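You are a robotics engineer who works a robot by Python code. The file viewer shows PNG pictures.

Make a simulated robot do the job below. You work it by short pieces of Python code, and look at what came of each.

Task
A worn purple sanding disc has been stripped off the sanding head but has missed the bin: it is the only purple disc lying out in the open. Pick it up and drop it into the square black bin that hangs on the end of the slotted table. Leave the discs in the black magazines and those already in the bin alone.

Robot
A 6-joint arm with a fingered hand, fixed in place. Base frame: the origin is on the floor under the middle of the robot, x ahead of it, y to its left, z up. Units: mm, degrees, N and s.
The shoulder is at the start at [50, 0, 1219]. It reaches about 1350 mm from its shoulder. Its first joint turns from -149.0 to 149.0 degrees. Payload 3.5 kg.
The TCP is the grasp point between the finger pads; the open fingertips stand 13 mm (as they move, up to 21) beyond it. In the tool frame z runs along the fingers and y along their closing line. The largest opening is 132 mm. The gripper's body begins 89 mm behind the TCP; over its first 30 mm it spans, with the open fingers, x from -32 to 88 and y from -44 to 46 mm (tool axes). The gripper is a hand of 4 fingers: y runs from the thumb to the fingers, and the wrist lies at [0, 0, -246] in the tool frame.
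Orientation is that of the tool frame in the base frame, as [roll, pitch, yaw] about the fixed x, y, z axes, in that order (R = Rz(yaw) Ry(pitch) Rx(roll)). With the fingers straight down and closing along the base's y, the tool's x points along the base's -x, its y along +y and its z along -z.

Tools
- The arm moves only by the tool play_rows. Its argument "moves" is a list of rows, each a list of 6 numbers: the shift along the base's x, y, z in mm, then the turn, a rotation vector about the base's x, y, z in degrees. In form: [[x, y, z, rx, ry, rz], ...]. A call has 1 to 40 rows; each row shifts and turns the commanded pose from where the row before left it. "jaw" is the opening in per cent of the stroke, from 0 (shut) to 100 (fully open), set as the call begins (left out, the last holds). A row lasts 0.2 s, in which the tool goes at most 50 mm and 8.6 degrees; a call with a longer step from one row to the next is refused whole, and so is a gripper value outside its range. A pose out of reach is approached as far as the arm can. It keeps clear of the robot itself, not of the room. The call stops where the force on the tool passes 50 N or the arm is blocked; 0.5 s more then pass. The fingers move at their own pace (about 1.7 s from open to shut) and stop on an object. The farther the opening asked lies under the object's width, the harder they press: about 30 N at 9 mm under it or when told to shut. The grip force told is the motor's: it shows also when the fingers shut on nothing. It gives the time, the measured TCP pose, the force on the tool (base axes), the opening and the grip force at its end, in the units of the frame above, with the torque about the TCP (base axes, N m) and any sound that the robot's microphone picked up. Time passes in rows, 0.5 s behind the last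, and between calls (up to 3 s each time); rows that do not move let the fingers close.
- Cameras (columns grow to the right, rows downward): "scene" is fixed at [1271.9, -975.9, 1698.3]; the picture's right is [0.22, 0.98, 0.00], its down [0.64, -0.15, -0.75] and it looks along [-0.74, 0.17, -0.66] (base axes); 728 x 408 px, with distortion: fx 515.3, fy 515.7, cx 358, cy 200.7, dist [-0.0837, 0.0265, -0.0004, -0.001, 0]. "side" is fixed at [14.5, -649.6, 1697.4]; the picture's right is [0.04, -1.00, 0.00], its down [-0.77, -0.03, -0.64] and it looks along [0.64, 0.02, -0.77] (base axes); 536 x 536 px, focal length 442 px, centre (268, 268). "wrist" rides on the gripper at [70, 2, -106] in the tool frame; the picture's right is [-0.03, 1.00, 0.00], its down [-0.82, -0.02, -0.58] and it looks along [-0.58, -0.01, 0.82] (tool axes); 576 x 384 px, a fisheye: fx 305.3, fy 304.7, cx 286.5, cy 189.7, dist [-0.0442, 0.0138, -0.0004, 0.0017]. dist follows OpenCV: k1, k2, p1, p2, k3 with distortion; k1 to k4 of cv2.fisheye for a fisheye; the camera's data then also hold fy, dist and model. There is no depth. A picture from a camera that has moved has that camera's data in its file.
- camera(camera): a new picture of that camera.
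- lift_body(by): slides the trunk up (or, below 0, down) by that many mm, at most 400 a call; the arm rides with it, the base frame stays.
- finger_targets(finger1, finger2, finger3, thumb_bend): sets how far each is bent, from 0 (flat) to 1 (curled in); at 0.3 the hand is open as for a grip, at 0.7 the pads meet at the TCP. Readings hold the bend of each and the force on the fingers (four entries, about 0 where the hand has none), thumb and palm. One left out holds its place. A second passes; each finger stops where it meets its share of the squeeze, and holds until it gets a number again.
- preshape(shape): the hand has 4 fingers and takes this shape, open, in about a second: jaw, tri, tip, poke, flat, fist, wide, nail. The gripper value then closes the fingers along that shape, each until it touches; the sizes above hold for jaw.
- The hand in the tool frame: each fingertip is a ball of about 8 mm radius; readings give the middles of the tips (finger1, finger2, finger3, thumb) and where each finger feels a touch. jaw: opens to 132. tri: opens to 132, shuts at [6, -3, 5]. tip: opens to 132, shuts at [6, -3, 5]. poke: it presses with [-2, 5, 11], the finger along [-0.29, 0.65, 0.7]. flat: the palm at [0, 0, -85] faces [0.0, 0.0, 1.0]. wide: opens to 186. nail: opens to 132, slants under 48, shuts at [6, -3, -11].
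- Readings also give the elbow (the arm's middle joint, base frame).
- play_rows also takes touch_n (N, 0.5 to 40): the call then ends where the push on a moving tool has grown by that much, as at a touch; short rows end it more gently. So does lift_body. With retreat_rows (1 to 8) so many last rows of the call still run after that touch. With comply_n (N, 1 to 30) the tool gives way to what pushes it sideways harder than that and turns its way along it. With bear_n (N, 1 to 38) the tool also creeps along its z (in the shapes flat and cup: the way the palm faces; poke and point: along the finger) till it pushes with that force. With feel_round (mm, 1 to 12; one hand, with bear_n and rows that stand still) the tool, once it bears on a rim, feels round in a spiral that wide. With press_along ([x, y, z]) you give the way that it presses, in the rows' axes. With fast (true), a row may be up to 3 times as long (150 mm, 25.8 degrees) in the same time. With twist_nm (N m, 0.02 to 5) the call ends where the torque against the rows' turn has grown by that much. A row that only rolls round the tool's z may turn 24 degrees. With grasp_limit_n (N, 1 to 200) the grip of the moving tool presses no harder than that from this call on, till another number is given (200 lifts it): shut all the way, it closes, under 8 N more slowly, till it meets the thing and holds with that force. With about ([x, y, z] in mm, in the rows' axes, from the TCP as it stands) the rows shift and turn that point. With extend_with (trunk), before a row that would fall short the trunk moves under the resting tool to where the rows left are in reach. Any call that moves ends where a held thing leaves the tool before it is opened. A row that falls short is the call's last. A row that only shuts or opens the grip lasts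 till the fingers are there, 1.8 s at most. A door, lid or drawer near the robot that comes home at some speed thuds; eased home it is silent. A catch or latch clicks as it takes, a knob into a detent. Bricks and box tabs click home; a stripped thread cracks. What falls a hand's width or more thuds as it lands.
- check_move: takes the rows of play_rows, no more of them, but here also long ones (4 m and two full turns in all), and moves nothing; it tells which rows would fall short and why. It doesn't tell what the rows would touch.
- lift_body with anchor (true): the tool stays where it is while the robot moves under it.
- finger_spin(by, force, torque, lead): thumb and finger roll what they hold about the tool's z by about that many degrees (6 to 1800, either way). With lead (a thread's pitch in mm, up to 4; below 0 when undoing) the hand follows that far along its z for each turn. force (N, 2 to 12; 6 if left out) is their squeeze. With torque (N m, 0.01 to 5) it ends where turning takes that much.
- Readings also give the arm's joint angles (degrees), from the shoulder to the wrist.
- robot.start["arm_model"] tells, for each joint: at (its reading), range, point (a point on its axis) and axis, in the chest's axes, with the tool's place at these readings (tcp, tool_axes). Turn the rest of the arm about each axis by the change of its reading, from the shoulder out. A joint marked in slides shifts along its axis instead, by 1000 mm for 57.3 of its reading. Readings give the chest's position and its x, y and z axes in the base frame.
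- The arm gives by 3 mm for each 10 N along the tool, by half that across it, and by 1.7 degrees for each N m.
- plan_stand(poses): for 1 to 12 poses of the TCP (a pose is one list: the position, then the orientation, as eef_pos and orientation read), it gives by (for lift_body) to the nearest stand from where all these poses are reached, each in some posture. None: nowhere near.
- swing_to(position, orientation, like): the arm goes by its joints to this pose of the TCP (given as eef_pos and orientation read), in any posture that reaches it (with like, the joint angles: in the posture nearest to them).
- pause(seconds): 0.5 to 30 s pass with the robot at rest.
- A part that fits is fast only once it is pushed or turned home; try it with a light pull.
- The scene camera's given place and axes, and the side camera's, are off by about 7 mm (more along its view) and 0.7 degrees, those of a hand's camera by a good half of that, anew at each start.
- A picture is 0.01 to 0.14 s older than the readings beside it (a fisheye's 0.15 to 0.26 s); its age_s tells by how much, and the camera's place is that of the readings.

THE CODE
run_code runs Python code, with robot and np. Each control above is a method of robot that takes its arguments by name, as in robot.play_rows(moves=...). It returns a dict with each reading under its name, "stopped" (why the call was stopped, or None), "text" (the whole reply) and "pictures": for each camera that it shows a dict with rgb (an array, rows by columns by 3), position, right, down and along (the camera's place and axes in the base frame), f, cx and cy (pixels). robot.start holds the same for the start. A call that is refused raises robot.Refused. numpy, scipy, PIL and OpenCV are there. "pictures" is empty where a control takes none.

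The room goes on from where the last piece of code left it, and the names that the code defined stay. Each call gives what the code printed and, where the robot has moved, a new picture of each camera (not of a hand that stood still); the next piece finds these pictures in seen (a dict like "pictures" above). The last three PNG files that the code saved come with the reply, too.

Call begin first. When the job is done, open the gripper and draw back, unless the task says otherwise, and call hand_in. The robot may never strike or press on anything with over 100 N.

Request:
begin()

```text
The code runs in /workdir/runs/start0.
t: 0.0
eef_pos: [964.5, -42.5, 973.2]
orientation: [180.0, 0.1, -180.0]
ft_force: [0.3, 0.2, -0.6]
torque: [-0.03, 0.01, 0.02]
gripper_width: 132.0
grip_force: 0.0
shape: jaw
bend: [0.3, 0.3, 0.3, 0.3]
finger forces: [0.0, 0.1, 0.1, 0.2, 0.0, 0.0]
fingertips: [[18.1, 74.5, 4.9], [-18.3, 74.3, 5.4], [-18.2, -74.7, 4.4], [18.1, -74.4, 4.9]]
joint angles: [2.7, 0.0, 11.1, 13.8, 0.0, -90.0, -92.7]
elbow: [865.8, -38.4, 1219.3]
trunk travel left (down, up): [-884.0, 86.0]
chest position: [0.4, 0.8, 1218.5]
chest axes: [[1.0, 0.0, 0.0], [0.0, 1.0, 0.0], [0.0, 0.0, 1.0]]
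at 0 s; pictures: scene, wrist, side
```

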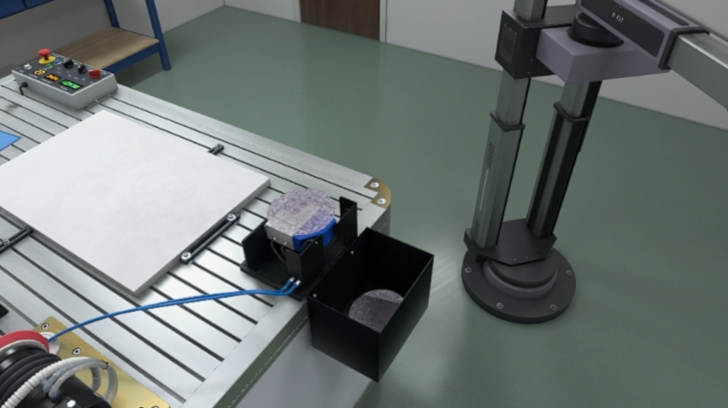

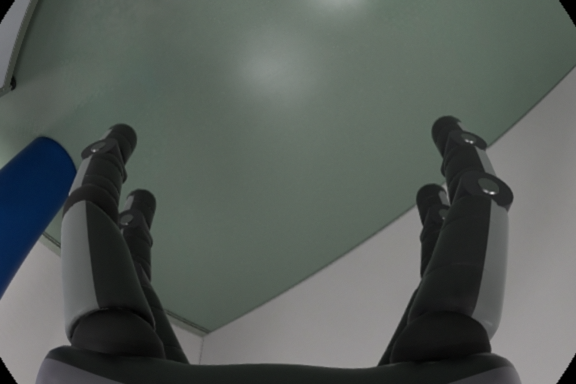

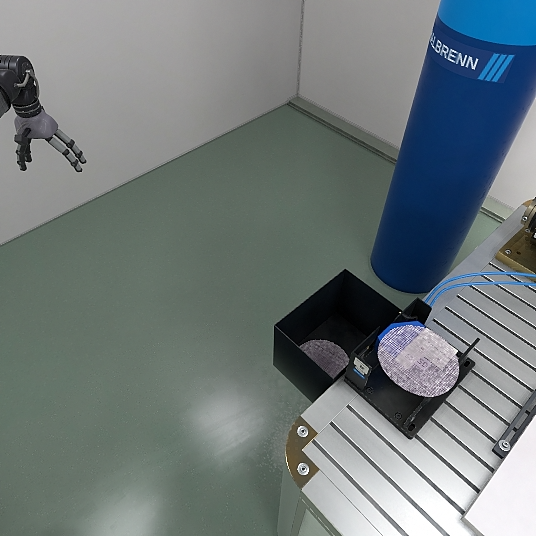

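```python
from PIL import Image
import cv2
S=robot.start
print(S.keys())
for k,v in S['pictures'].items():
    print(k,{a:b for a,b in v.items() if a!='rgb'})
print(S['arm_model'])
def crop(p,box,s,name):
    im=Image.fromarray(p['rgb']).crop(box)
    im=im.resize((im.width*s,im.height*s),Image.BICUBIC); im.save(name)
crop(S['pictures']['scene'],(220,160,460,400),4,'a.png')
crop(S['pictures']['side'],(260,250,510,500),4,'b.png')
```

```text
dict_keys(['stopped', 'text', 't', 'eef_pos', 'orientation', 'ft_force', 'torque', 'gripper_width', 'grip_force', 'shape', 'bend', 'finger forces', 'fingertips', 'joint angles', 'elbow', 'trunk travel left (down, up)', 'chest position', 'chest axes', 'pictures', 'arm_model'])
scene {'position': array([1271.9, -975.9, 1698.3]), 'right': array([0.2219, 0.9751, 0.    ]), 'down': array([ 0.6406, -0.1458, -0.7539]), 'along': array([-0.7351,  0.1673, -0.657 ]), 'f': 515.3, 'cx': 358.0, 'cy': 200.7, 'fy': 515.7, 'dist': array([-0.0837,  0.0265, -0.0004, -0.001 ,  0.    ]), 'model': 'radial', 'age_s': 0.042}
wrist {'position': array([ 894.1,  -42.2, 1081. ]), 'right': array([ 2.630e-02,  9.997e-01, -4.000e-04]), 'down': array([ 0.8158, -0.0212,  0.578 ]), 'along': array([ 0.5778, -0.0155, -0.816 ]), 'f': 305.3, 'cx': 286.5, 'cy': 189.7, 'fy': 304.7, 'dist': array([-0.0442,  0.0138, -0.0004,  0.0017]), 'model': 'fisheye', 'age_s': 0.184}
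side {'position': array([  14.5, -649.6, 1697.4]), 'right': array([ 0.0367, -0.9993,  0.    ]), 'down': array([-0.7672, -0.0282, -0.6408]), 'along': array([ 0.6404,  0.0235, -0.7677]), 'f': 441.5, 'cx': 268.0, 'cy': 268.0, 'age_s': 0.028}
{'at': [2.67, 0.0, 11.14, 13.8, 0.0, -90.0, -92.67], 'range': [[-147.0, 147.0], [0.0, 0.0], [0.0, 18.0], [0.0, 18.0], [-164.0, 164.0], [-115.0, 115.0], [-172.0, 172.0]], 'point': [[50.0, 0.0, -110.0], [50.0, 0.0, 0.0], [603.9, -25.8, 0.0], [864.4, -38.0, 0.0], [864.4, -38.0, 0.0], [964.3, -42.6, 0.0], [964.3, -42.6, -65.0]], 'axis': [[0.0, 0.0, -1.0], [0.0, 0.0, 0.0], [0.9989, -0.0466, 0.0], [0.9989, -0.0466, 0.0], [0.9989, -0.0466, 0.0], [-0.0466, -0.9989, 0.0001], [0.0, -0.0001, -1.0]], 'slides': [False, False, True, True, False, False, False], 'tcp': [964.3, -42.6, -246.4], 'tool_axes': [[-1.0, 0.0, 0.0], [0.0, 1.0, -0.0001], [0.0, -0.0001, -1.0]]}
at 0 s; pictures: a.png, b.png
```

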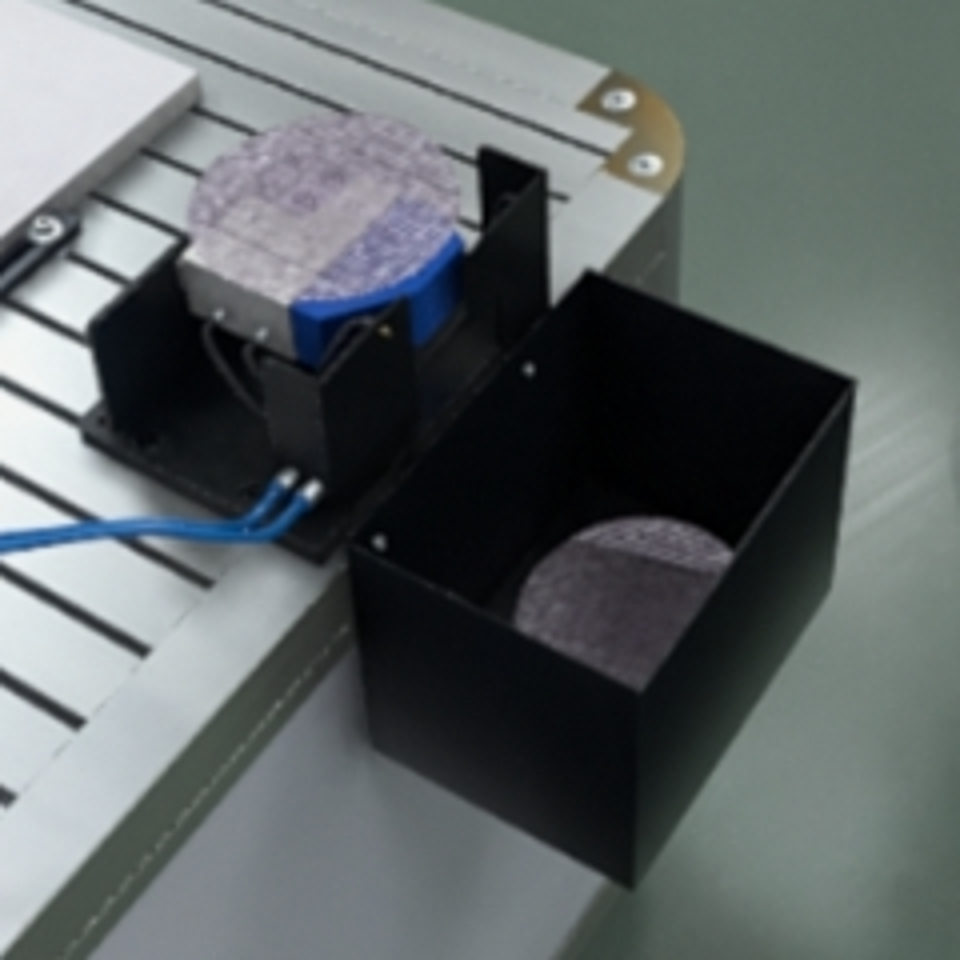

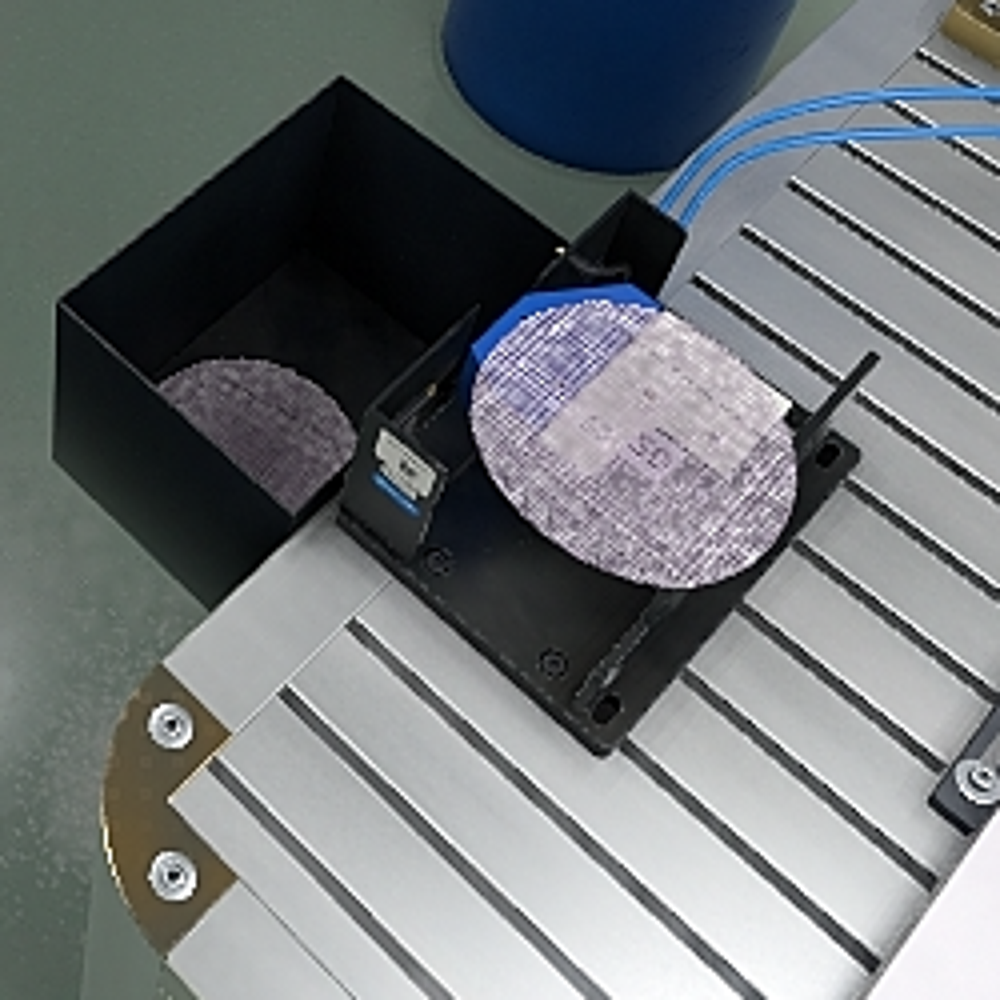

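```python
from scipy.spatial.transform import Rotation as Rot
np.set_printoptions(precision=1,suppress=True)
def Rc(p): return np.array([p['right'],p['down'],p['along']])
def Kc(p): return np.array([[p['f'],0,p['cx']],[0,p.get('fy',p['f']),p['cy']],[0,0,1.]])
def ray(p,uv):
    uv=np.array(uv,float).reshape(-1,1,2)
    m=p.get('model')
    if m=='fisheye': n=cv2.fisheye.undistortPoints(uv,Kc(p),np.array(p['dist'],float))
    elif m=='radial': n=cv2.undistortPoints(uv,Kc(p),np.array(p['dist'],float))
    else: n=cv2.undistortPoints(uv,Kc(p),None)
    n=n.reshape(-1,2); d=np.c_[n,np.ones(len(n))]@Rc(p)
    d/=np.linalg.norm(d,axis=1)[:,None]
    return d if len(d)>1 else d[0]
def proj(p,X):
    X=np.array(X,float).reshape(-1,3); c=(X-p['position'])@Rc(p).T
    m=p.get('model')
    if m=='fisheye': u,_=cv2.fisheye.projectPoints(c.reshape(-1,1,3),np.zeros(3),np.zeros(3),Kc(p),np.array(p['dist'],float))
    else: u,_=cv2.projectPoints(c,np.zeros(3),np.zeros(3),Kc(p),np.array(p['dist'],float) if m else None)
    return u.reshape(-1,2)
def tri(obs):
    A=np.zeros((3,3));b=np.zeros(3);rs=[]
    for p,uv in obs:
        d=ray(p,uv);M=np.eye(3)-np.outer(d,d);A+=M;b+=M@p['position'];rs.append((M,p['position']))
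    X=np.linalg.solve(A,b)
    return X,[round(float(np.linalg.norm(M@(X-o))),1) for M,o in rs]
def onz(p,uv,z):
    d=np.atleast_2d(ray(p,uv)); t=(z-p['position'][2])/d[:,2]
    r=p['position']+d*t[:,None]
    return r if len(r)>1 else r[0]
sc=S['pictures']['scene'];sd=S['pictures']['side']
A=lambda x,y:(220+(x+.5)/4-.5,160+(y+.5)/4-.5)
B=lambda x,y:(260+(x+.5)/4-.5,250+(y+.5)/4-.5)
pts={'screw1':((645,163),(171,725)),'screw2':((617,99),(173,876)),
'bin_out_near':((855,380),(60,302)),'bin_out_far':((640,692),(341,76)),
'blk corner':((180,260),(793,404)),'blue/grey':((292,305),(665,310)),
'disc c':((325,207),(635,443)),'post top':((545,172),(372,408)),'brass':((385,331),(559,250)),'wall':((90,328),(876,354)),'base':((82,432),(860,450)),'post2 c':((320,375),(632,190))}
for k,(a,b) in pts.items(): print(k,*tri([(sc,A(*a)),(sd,B(*b))]))
```

```text
screw1 [ 322.7 -702.7  840. ] [2.3, 2.3]
screw2 [ 254.2 -703.2  837.9] [1.8, 1.8]
bin_out_near [ 548.4 -642.5  860.4] [2.5, 2.5]
bin_out_far [ 718.8 -810.5  860.1] [3.2, 3.2]
blk corner [ 452.5 -997.3  939.5] [3.5, 3.5]
blue/grey [ 502.2 -944.   942.3] [4.1, 4.1]
disc c [ 428.6 -916.5  940.1] [4.1, 4.1]
post top [ 437.8 -793.3  948.8] [2.4, 2.4]
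brass [ 534.9 -898.2  944.6] [1.8, 1.8]
wall [  486.1 -1048.2   932.8] [3.6, 3.6]
base [  478.6 -1066.4   848.5] [5.4, 5.4]
post2 c [ 567.  -936.8  954.9] [3.4, 3.4]
at 0 s; pictures: none, as the robot has not moved
```

```python
print('bin',onz(sc,[A(590,272),A(855,380),A(640,692),A(352,545)],860))
print('bin',onz(sd,[B(60,302),B(341,76)],860))
def circ(P):
    M=np.c_[2*P[:,:2],np.ones(len(P))];s=np.linalg.lstsq(M,(P[:,:2]**2).sum(1),rcond=None)[0]
    r=np.sqrt(s[2]+s[0]**2+s[1]**2);return s[:2],r,np.linalg.norm(P[:,:2]-s[:2],axis=1)-r
e1=[B(*p) for p in [(471,400),(485,465),(530,525),(600,570),(680,588),(750,570),(790,520),(798,470),(590,298),(520,320),(485,355)]]
e2=[A(*p) for p in [(188,220),(205,175),(260,128),(350,110),(420,130),(455,170),(461,210),(420,268),(350,300)]]
for z in (935,940,945):
    print(z,circ(onz(sd,e1,z)),circ(onz(sc,e2,z)))
print(robot.plan_stand(poses=[[430,-915,1100,180,0,180],[430,-915,940,180,0,180],[570,-780,950,180,0,180]]))
```

```text
bin [[ 432.  -762.9  860. ]
 [ 548.3 -639.8  860. ]
 [ 719.4 -807.4  860. ]
 [ 600.3 -928.9  860. ]]
bin [[ 547.8 -644.8  860. ]
 [ 718.  -813.6  860. ]]
935 (array([ 436.1, -923.2]), np.float64(77.02135600057805), array([ 0.8, -0.5, -1.5, -1. ,  1.1,  1.9, -0.2, -1.3, -0.3,  0.1,  0.9])) (array([ 420.2, -910.4]), np.float64(76.52322532580489), array([ 0.2, -2.8,  0. ,  2.7,  1.3, -2. , -1.9, -0.7,  3. ]))
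940 (array([ 433.3, -921.4]), np.float64(76.51623168263338), array([ 0.8, -0.5, -1.5, -1. ,  1.1,  1.8, -0.2, -1.3, -0.3,  0.1,  0.8])) (array([ 425.8, -910.9]), np.float64(76.02195960245764), array([ 0.2, -2.7,  0. ,  2.7,  1.3, -2. , -1.8, -0.7,  3. ]))
945 (array([ 430.6, -919.6]), np.float64(76.01110736468037), array([ 0.8, -0.5, -1.5, -1. ,  1.1,  1.8, -0.1, -1.3, -0.3,  0.1,  0.8])) (array([ 431.4, -911.3]), np.float64(75.52069387911685), array([ 0.2, -2.7,  0. ,  2.7,  1.3, -2. , -1.8, -0.7,  3. ]))
{'stopped': None, 'text': 'by: None', 'by': None, 'pictures': {}}
at 0 s; pictures: scene, wrist, side
```

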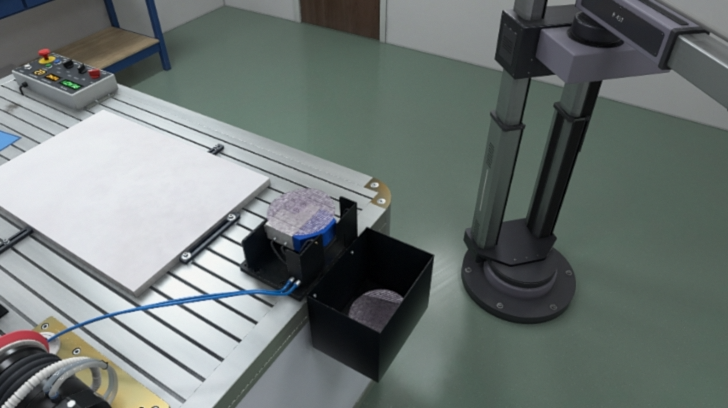

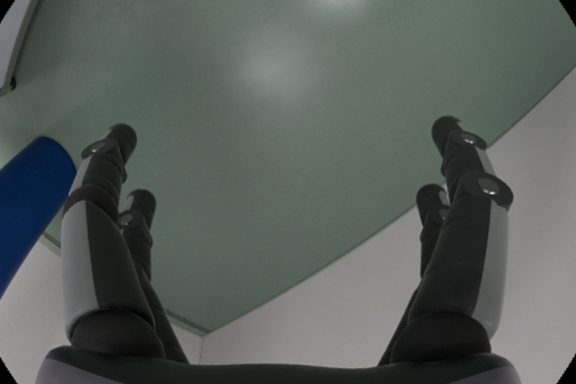

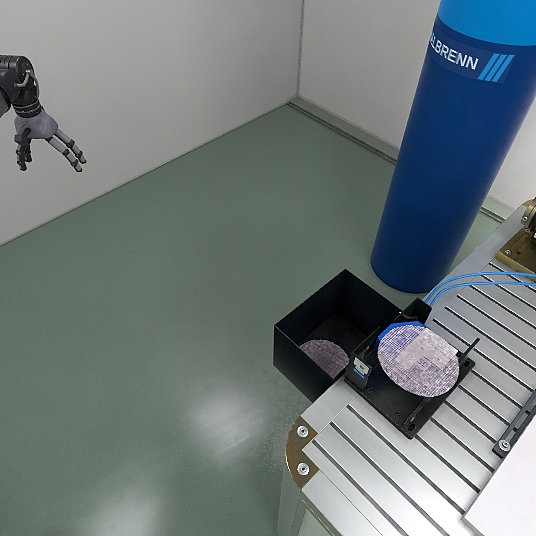

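```python
last=S
def upd(r):
    global last
    last=r; return r
def show(r):
    print({k:r.get(k) for k in ['stopped','t','eef_pos','orientation','ft_force','torque','gripper_width','grip_force','joint angles','finger forces','trunk travel left (down, up)']})
def cur():
    return np.array(last['eef_pos'],float),Rot.from_euler('xyz',last['orientation'],degrees=True)
def rows_from(poses,p0=None,R0=None):
    if p0 is None: p0,R0=cur()
    rows=[]
    for p,R in poses:
        rows.append(list(np.array(p)-p0)+list((R*R0.inv()).as_rotvec(degrees=True)));p0,R0=np.array(p,float),R
    return [[float(x) for x in r] for r in rows]
def lin(p,R=None,step=30,ang=6):
    p0,R0=cur(); R=R0 if R is None else R
    d=np.array(p,float)-p0; rv=(R*R0.inv()).as_rotvec(degrees=True)
    n=int(max(1,np.ceil(np.linalg.norm(d)/step),np.ceil(np.linalg.norm(rv)/ang)))
    return [[float(x) for x in list(d/n)+list(rv/n)]]*n
r=upd(robot.lift_body(by=80));show(r)
p0,R0=cur();C=np.array([50,0,0.])
poses=[]
for a in np.linspace(0,-64,31)[1:]:
    Z=Rot.from_euler('z',a,degrees=True);poses.append((C+Z.apply(p0-C),Z*R0))
rows=rows_from(poses)
print(robot.check_move(moves=rows)['text'])
r=upd(robot.play_rows(moves=rows));show(r)
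```

```text
{'stopped': None, 't': 1.5, 'eef_pos': [964.1, -42.7, 1053.2], 'orientation': [180.0, 0.1, -180.0], 'ft_force': [0.3, 0.3, 0.2], 'torque': [0.01, 0.02, 0.06], 'gripper_width': 132.0, 'grip_force': 0.1, 'joint angles': [2.7, 0.0, 11.1, 13.8, 0.0, -90.0, -92.7], 'finger forces': [0.0, 0.0, 0.0, 0.0, 0.1, 0.0], 'trunk travel left (down, up)': [-964.0, 6.0]}
every row is in reach
fingertips at the last pose, as now bent (base frame): [[471.0, -792.0, 1048.0], [487.0, -824.0, 1048.0], [354.0, -889.0, 1048.0], [338.0, -857.0, 1048.0]]
{'stopped': None, 't': 8.1, 'eef_pos': [411.2, -842.8, 1053.7], 'orientation': [180.0, 0.1, 115.9], 'ft_force': [-0.9, 0.6, -0.5], 'torque': [-0.01, -0.05, -0.06], 'gripper_width': 132.0, 'grip_force': 0.1, 'joint angles': [66.7, 0.0, 11.5, 13.5, 0.0, -89.8, -92.6], 'finger forces': [0.0, 0.1, 0.0, 0.0, 0.0, 0.1], 'trunk travel left (down, up)': [-964.0, 6.0]}
at 8 s; pictures: scene, wrist, side
```

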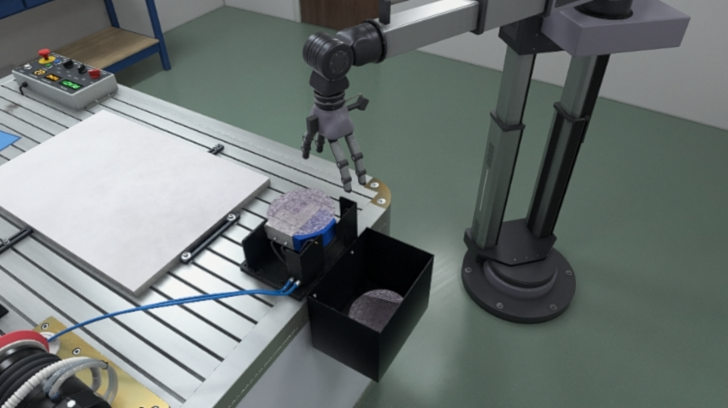

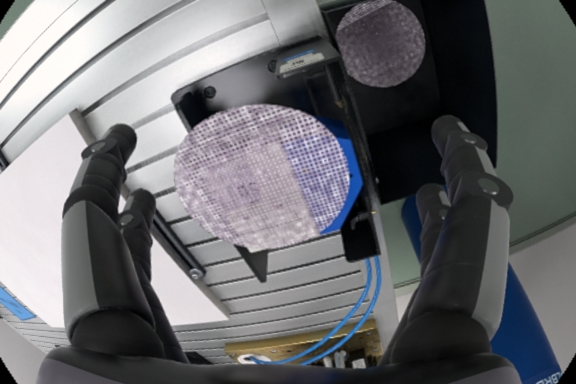

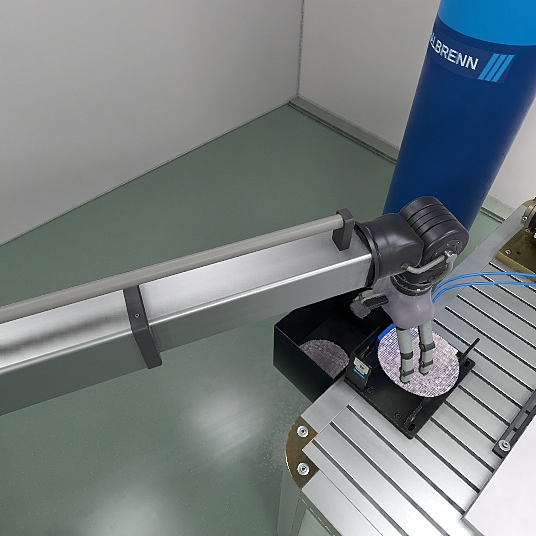

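```python
w1=seen['wrist']
crop(w1,(150,0,450,300),4,'a.png')
def topview(p,z,name,c=(450,-900),half=170,s=3):
    n=int(2*half*s)
    xs=c[0]-half+np.arange(n)/s; ys=c[1]+half-np.arange(n)/s
    X,Y=np.meshgrid(xs,ys);u=proj(p,np.c_[X.ravel(),Y.ravel(),np.full(n*n,z)]).reshape(n,n,2).astype(np.float32)
    im=cv2.remap(p['rgb'],u[...,0],u[...,1],cv2.INTER_CUBIC)
    im=(255*(im/255.)**0.65).astype(np.uint8)
    for x in range(int(np.ceil(xs[0]/50)*50),int(xs[-1]),50):
        k=int((x-xs[0])*s);cv2.line(im,(k,0),(k,n),(0,255,0),1);cv2.putText(im,str(x),(k+2,14),0,0.5,(255,0,0),1)
    for y in range(int(np.ceil(ys[-1]/50)*50),int(ys[0]),50):
        k=int((ys[0]-y)*s);cv2.line(im,(0,k),(n,k),(0,255,0),1);cv2.putText(im,str(y),(2,k-2),0,0.5,(255,0,0),1)
    Image.fromarray(im).save(name)
topview(w1,943,'b.png');topview(sd,943,'c.png')
```

```text
at 8 s; pictures: a.png, b.png, c.png
```

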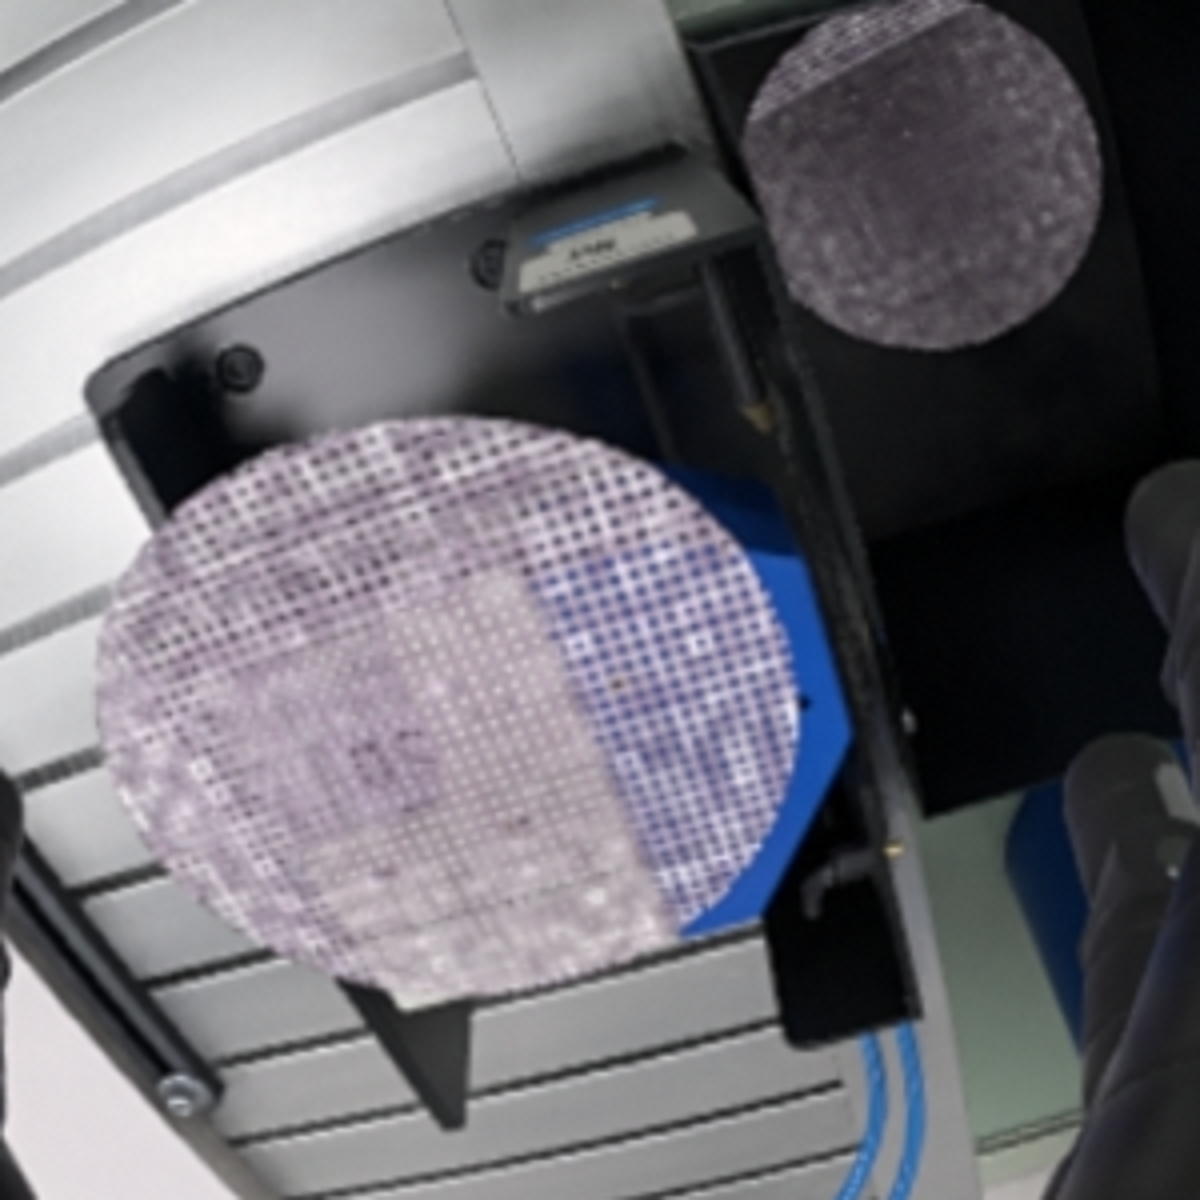

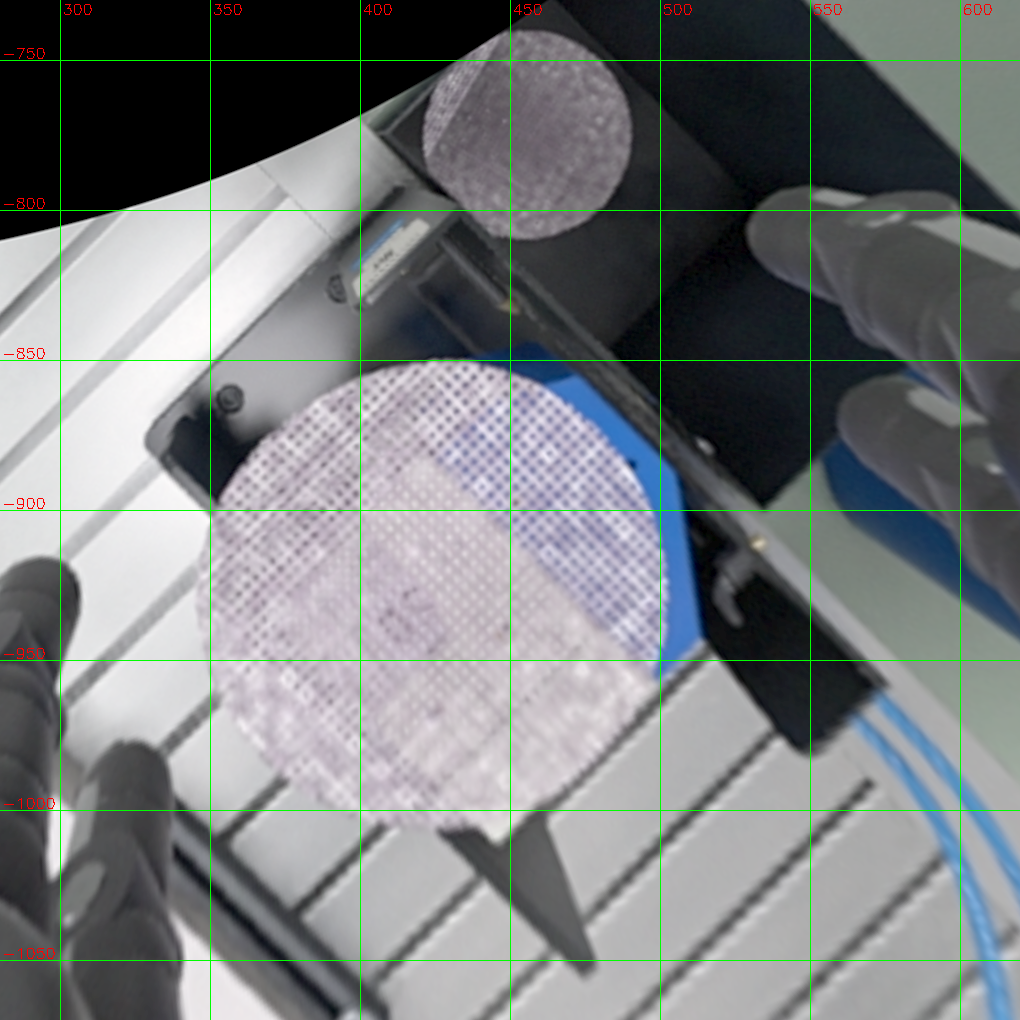

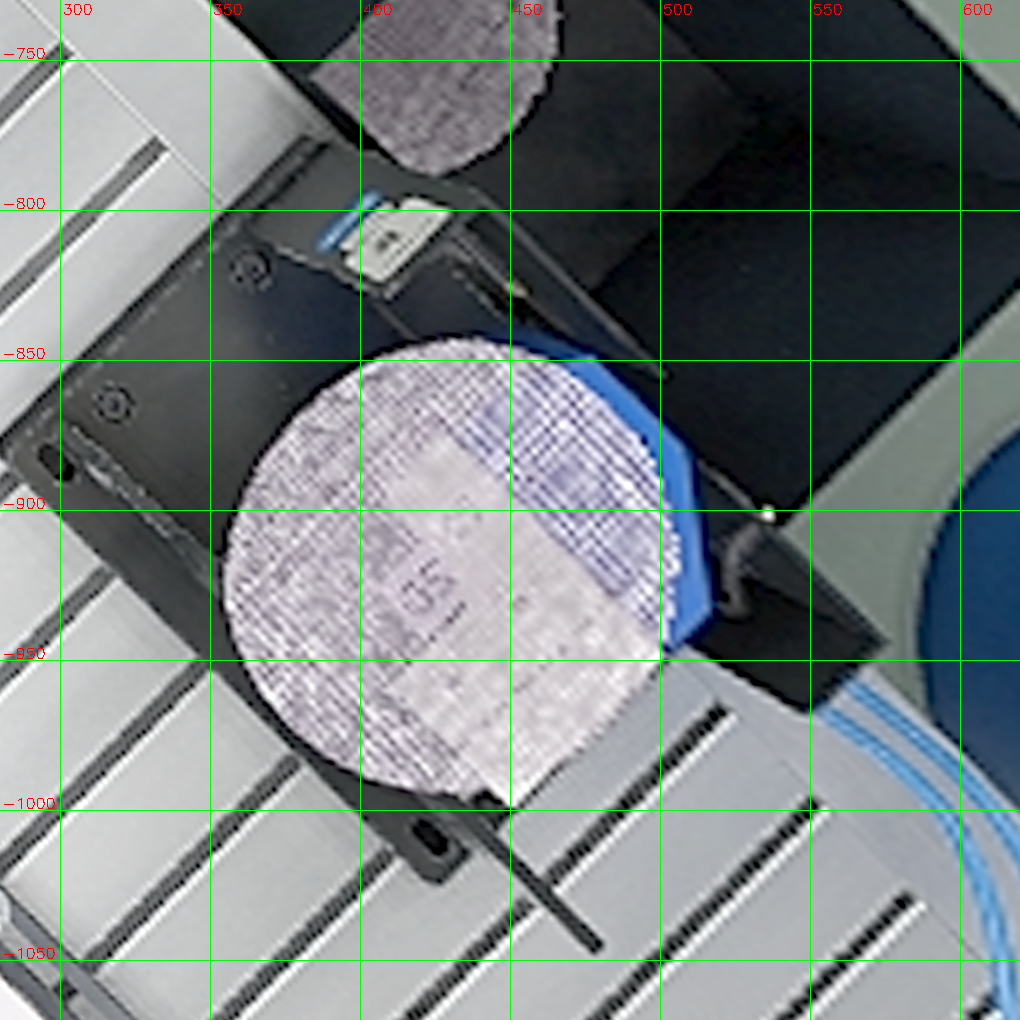

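```python
r=upd(robot.play_rows(moves=lin([500,-700,1053],Rot.from_euler('xyz',[180,0,135],degrees=True))));show(r)
robot.pause(seconds=0.5)
w2=robot.camera(camera='wrist')['pictures']['wrist']
crop(w2,(0,0,576,384),2,'a.png')
topview(w2,860,'b.png',c=(560,-800),half=200,s=2.5)
topview(w1,860,'c.png',c=(560,-800),half=200,s=2.5)
```

```text
{'stopped': None, 't': 9.8, 'eef_pos': [503.0, -698.3, 1052.4], 'orientation': [-179.8, 0.0, 135.1], 'ft_force': [-0.4, 0.0, -1.0], 'torque': [0.01, 0.0, 0.02], 'gripper_width': 132.0, 'grip_force': 0.1, 'joint angles': [57.0, 0.0, 9.1, 11.0, -0.2, -89.8, -102.1], 'finger forces': [0.0, 0.0, 0.0, 0.1, 0.0, 0.0], 'trunk travel left (down, up)': [-964.0, 6.0]}
at 10 s; pictures: scene, wrist, side, a.png, b.png, c.png
```

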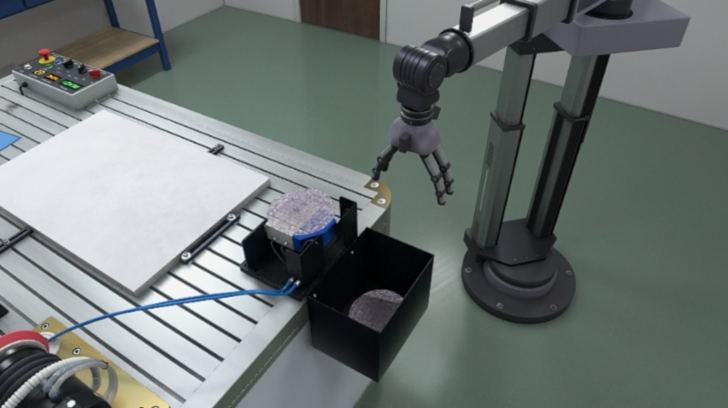

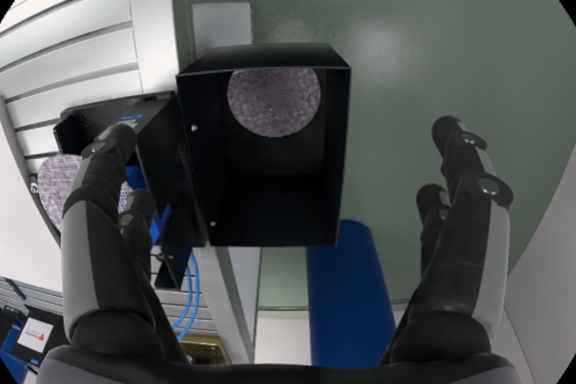

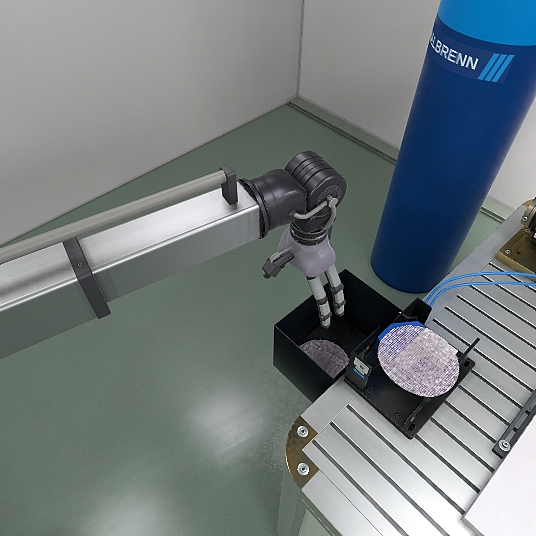

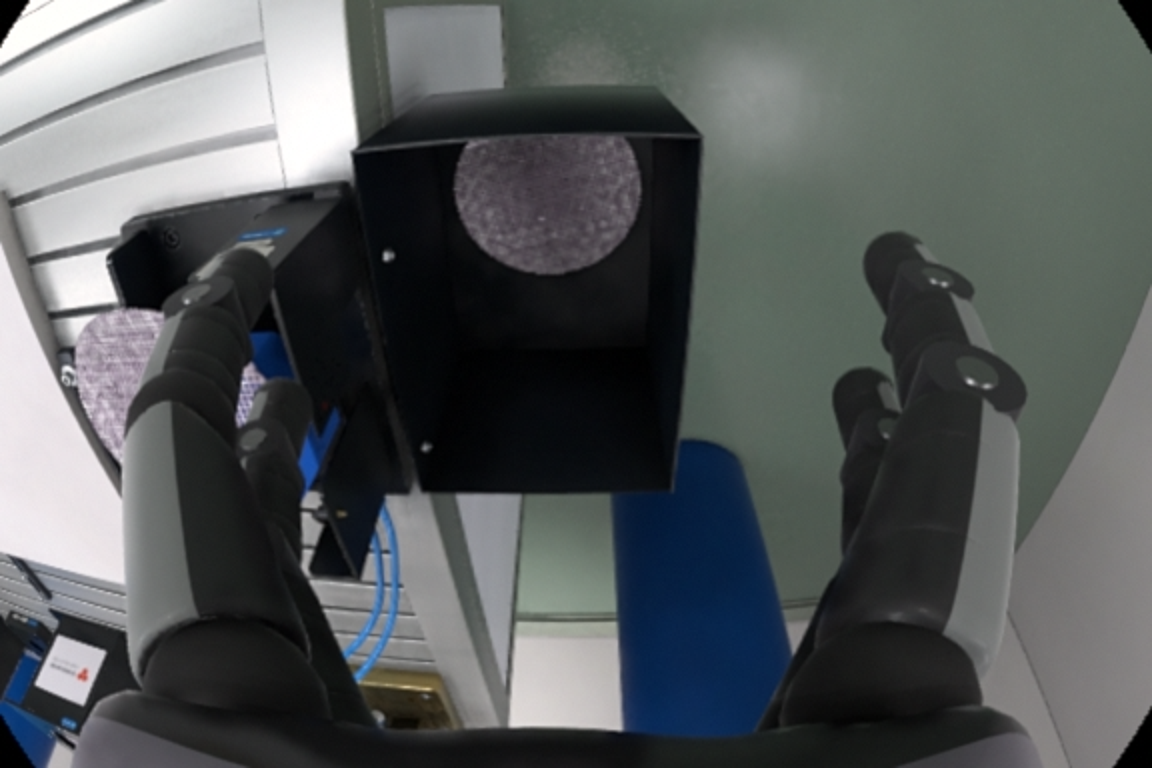

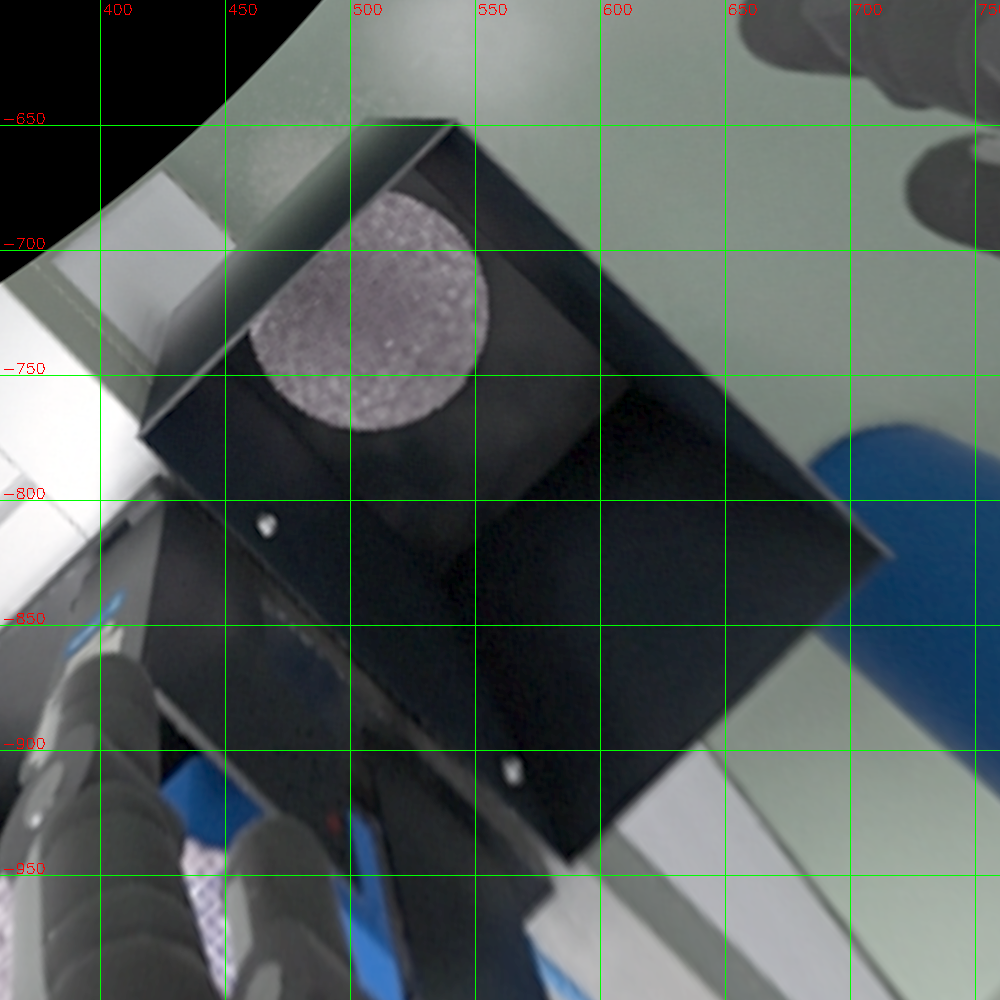

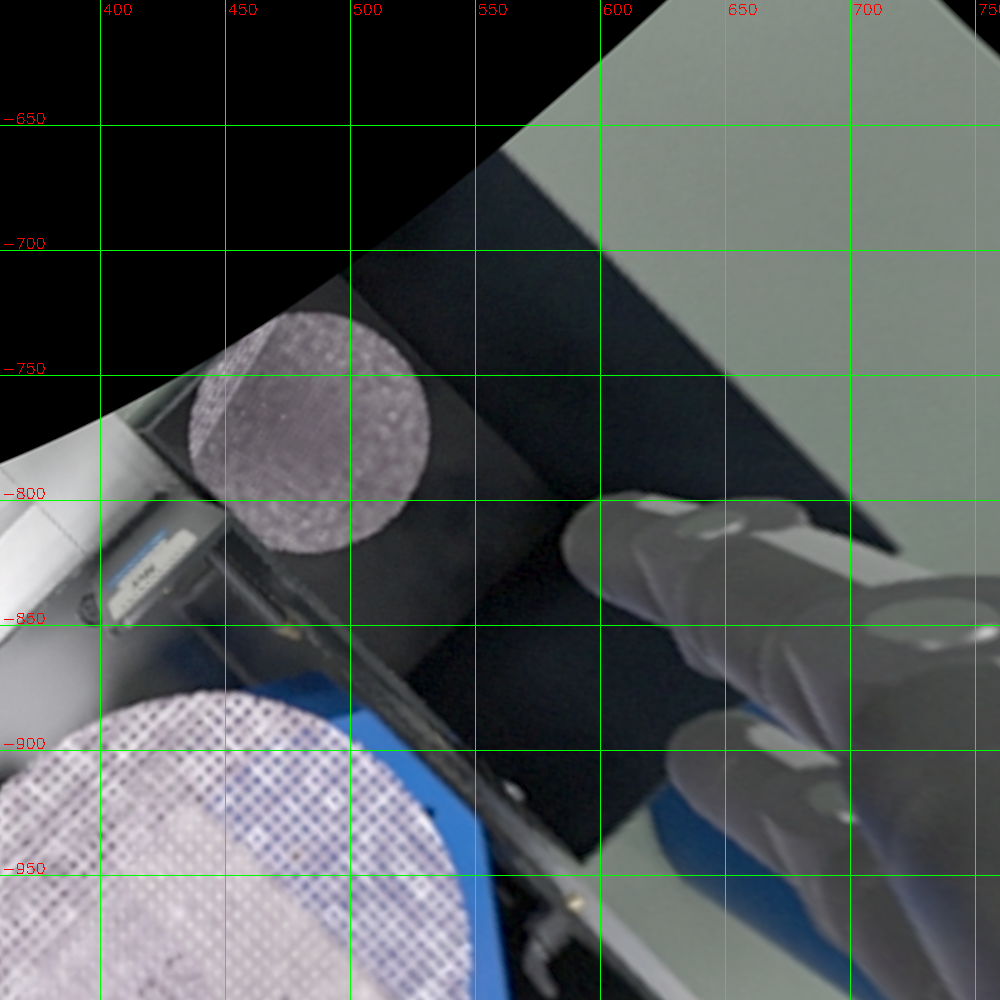

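```python
W1=lambda x,y:(150+(x+.5)/4-.5,(y+.5)/4-.5)
W2=lambda x,y:((x+.5)/2-.5,(y+.5)/2-.5)
print(tri([(w1,W1(692,45)),(w2,W2(355,152))]),tri([(w1,W1(895,850)),(w2,W2(343,514))]),tri([(w1,W1(908,720)),(w2,W2(426,447))]),tri([(w1,W1(240,368)),(w2,W2(170,238))]),tri([(w1,W1(178,1095)),(w2,W2(68,376))]))
for z in (860,868): print(onz(w2,[W2(355,152),W2(701,135),W2(673,490),W2(420,491)],z))
AM=S['arm_model']
def fk(q,cz):
    T=np.array(AM['tcp'],float);R=np.array(AM['tool_axes'],float).T
    for i in range(6,-1,-1):
        ax=np.array(AM['axis'][i],float);d=q[i]-AM['at'][i]
        if np.linalg.norm(ax)<.5: continue
        if AM['slides'][i]: T=T+ax*d*1000/57.3
        else:
            Q=Rot.from_rotvec(ax*np.radians(d)).as_matrix();P=np.array(AM['point'][i]);T=P+Q@(T-P);R=Q@R
    return T+[0,0,cz],Rot.from_matrix(R)
cz=last['chest position'][2]
print(fk(last['joint angles'],cz)[0],last['eef_pos'])
a=np.array([1,-1,0])/2**.5;b=np.array([1,1,0])/2**.5;up=np.array([0,0,1.])
RL=Rot.from_matrix(np.c_[b,up,a])
for j5 in (90,-90):
    T,R=fk([81,0,4.9,4.9,j5,-36,-90],cz);print(j5,T,R.as_matrix().round(2).tolist())
```

```text
(array([ 416.5, -772.3,  862.3]), [0.5, 0.5]) (array([ 526.1, -905. ,  951.7]), [1.0, 1.0]) (array([ 571.5, -921.1,  846.9]), [1.5, 1.5]) (array([ 346.2, -892.3,  863.6]), [1.3, 1.3]) (array([ 385.1, -864.2, 1054.5]), [35.8, 35.8])
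[[ 416.6 -773.6  860. ]
 [ 541.2 -647.5  860. ]
 [ 715.6 -820.4  860. ]
 [ 586.4 -947.2  860. ]]
[[ 417.6 -770.2  868. ]
 [ 538.8 -647.5  868. ]
 [ 708.6 -815.8  868. ]
 [ 582.9 -939.3  868. ]]
[ 502.3 -698.  1052.1] [503.0, -698.3, 1052.4]
90 [ 326.1 -817.3 1298.6] [[0.71, 0.0, 0.71], [0.71, 0.0, -0.71], [-0.0, 1.0, -0.0]]
-90 [  40.  -862.6 1298.4] [[-0.89, -0.0, -0.45], [0.45, -0.0, -0.89], [0.0, -1.0, 0.0]]
at 10 s; pictures: none, as the robot has not moved
```

```python
q0=np.array(last['joint angles']);q1=np.array([81,0,4.9,4.9,90,-36,-90])
poses=[fk(q0+(q1-q0)*s,cz) for s in np.linspace(0,1,26)[1:]]
rows=rows_from(poses)
print(np.abs(rows).max(0))
print(robot.check_move(moves=rows)['text'])
r=upd(robot.play_rows(moves=rows,jaw=40));show(r);print(r['fingertips'])
r=upd(robot.lift_body(by=-250));show(r)
```

```text
[20.9  6.8 13.6  0.9  4.3  3.1]
every row is in reach
fingertips at the last pose, as now bent (base frame): [[340.0, -808.0, 1372.0], [315.0, -833.0, 1372.0], [315.0, -834.0, 1224.0], [341.0, -808.0, 1224.0]]
{'stopped': None, 't': 15.7, 'eef_pos': [322.9, -818.2, 1297.7], 'orientation': [90.0, -0.3, 45.2], 'ft_force': [-0.2, 0.1, 0.0], 'torque': [0.02, -0.01, 0.02], 'gripper_width': 52.7, 'grip_force': 0.0, 'joint angles': [81.3, 0.0, 4.0, 5.8, 90.0, -36.5, -89.8], 'finger forces': [0.0, 0.0, 0.0, 0.0, 0.0, 0.1], 'trunk travel left (down, up)': [-964.0, 6.0]}
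[[17.6, 33.7, 4.0], [-17.8, 34.4, 4.8], [-18.7, -33.9, 5.2], [18.5, -34.7, 5.0]]
{'stopped': None, 't': 19.0, 'eef_pos': [323.8, -817.3, 1049.2], 'orientation': [90.0, -0.2, 45.2], 'ft_force': [0.8, 0.2, 0.3], 'torque': [-0.02, -0.02, 0.01], 'gripper_width': 52.7, 'grip_force': 0.0, 'joint angles': [81.3, 0.0, 4.0, 5.8, 90.0, -36.5, -89.9], 'finger forces': [0.0, 0.1, 0.1, 0.0, 0.0, 0.1], 'trunk travel left (down, up)': [-714.0, 256.0]}
at 19 s; pictures: scene, wrist, side
```

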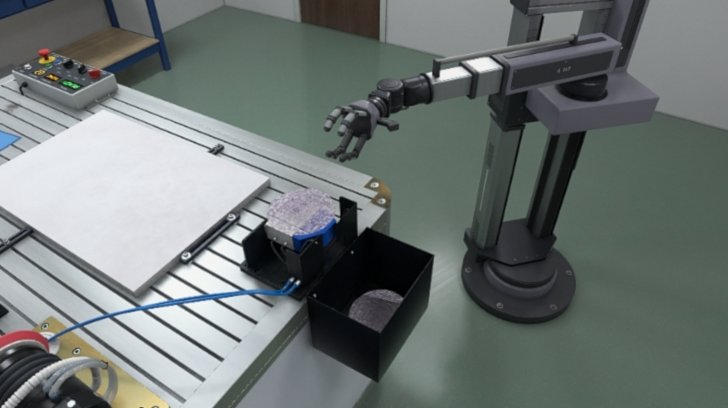

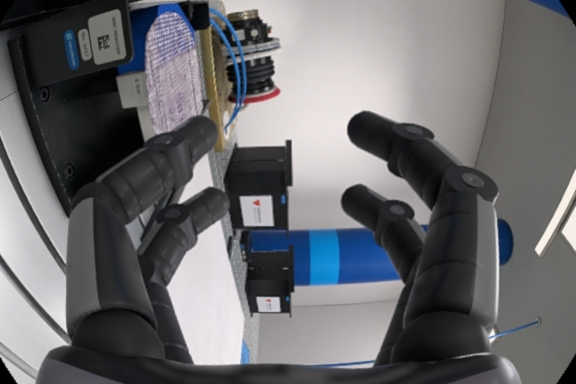

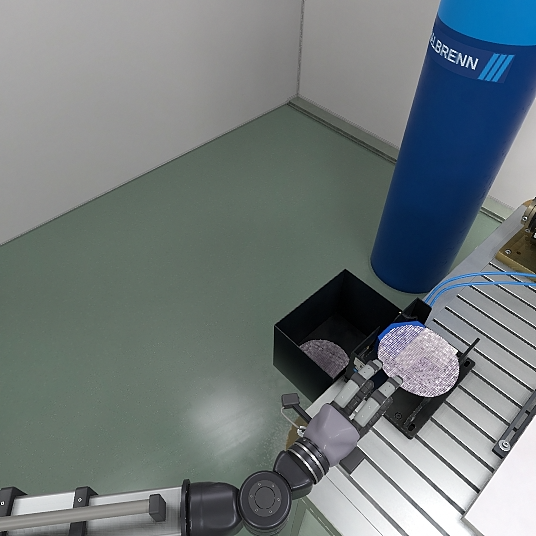

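```python
w3=seen['wrist']
r=upd(robot.play_rows(moves=[[0]*6]*3,jaw=28));print(r['fingertips'])
r=upd(robot.lift_body(by=-65,touch_n=8));show(r)
robot.pause(seconds=0.5)
w4=robot.camera(camera='wrist')['pictures']['wrist']
def big(p,name,s=2,g=0.7,box=None):
    im=Image.fromarray((255*(p['rgb']/255.)**g).astype(np.uint8))
    if box: im=im.crop(box)
    im.resize((im.width*s,im.height*s),Image.BICUBIC).save(name)
big(w3,'a.png',4,box=(0,0,300,250));big(w4,'b.png',4,box=(80,0,380,250))
```

```text
[[18.1, 25.8, 4.6], [-18.1, 26.2, 4.8], [-17.7, -26.0, 5.1], [17.8, -25.8, 6.2]]
{'stopped': None, 't': 25.0, 'eef_pos': [323.8, -817.1, 985.4], 'orientation': [90.1, -0.2, 45.2], 'ft_force': [0.0, -0.2, -0.5], 'torque': [-0.02, 0.02, 0.0], 'gripper_width': 36.2, 'grip_force': 0.1, 'joint angles': [81.3, 0.0, 4.0, 5.8, 89.8, -36.5, -89.8], 'finger forces': [0.0, 0.1, 0.0, 0.0, 0.0, 0.1], 'trunk travel left (down, up)': [-649.0, 321.0]}
at 26 s; pictures: scene, wrist, side, a.png, b.png
```

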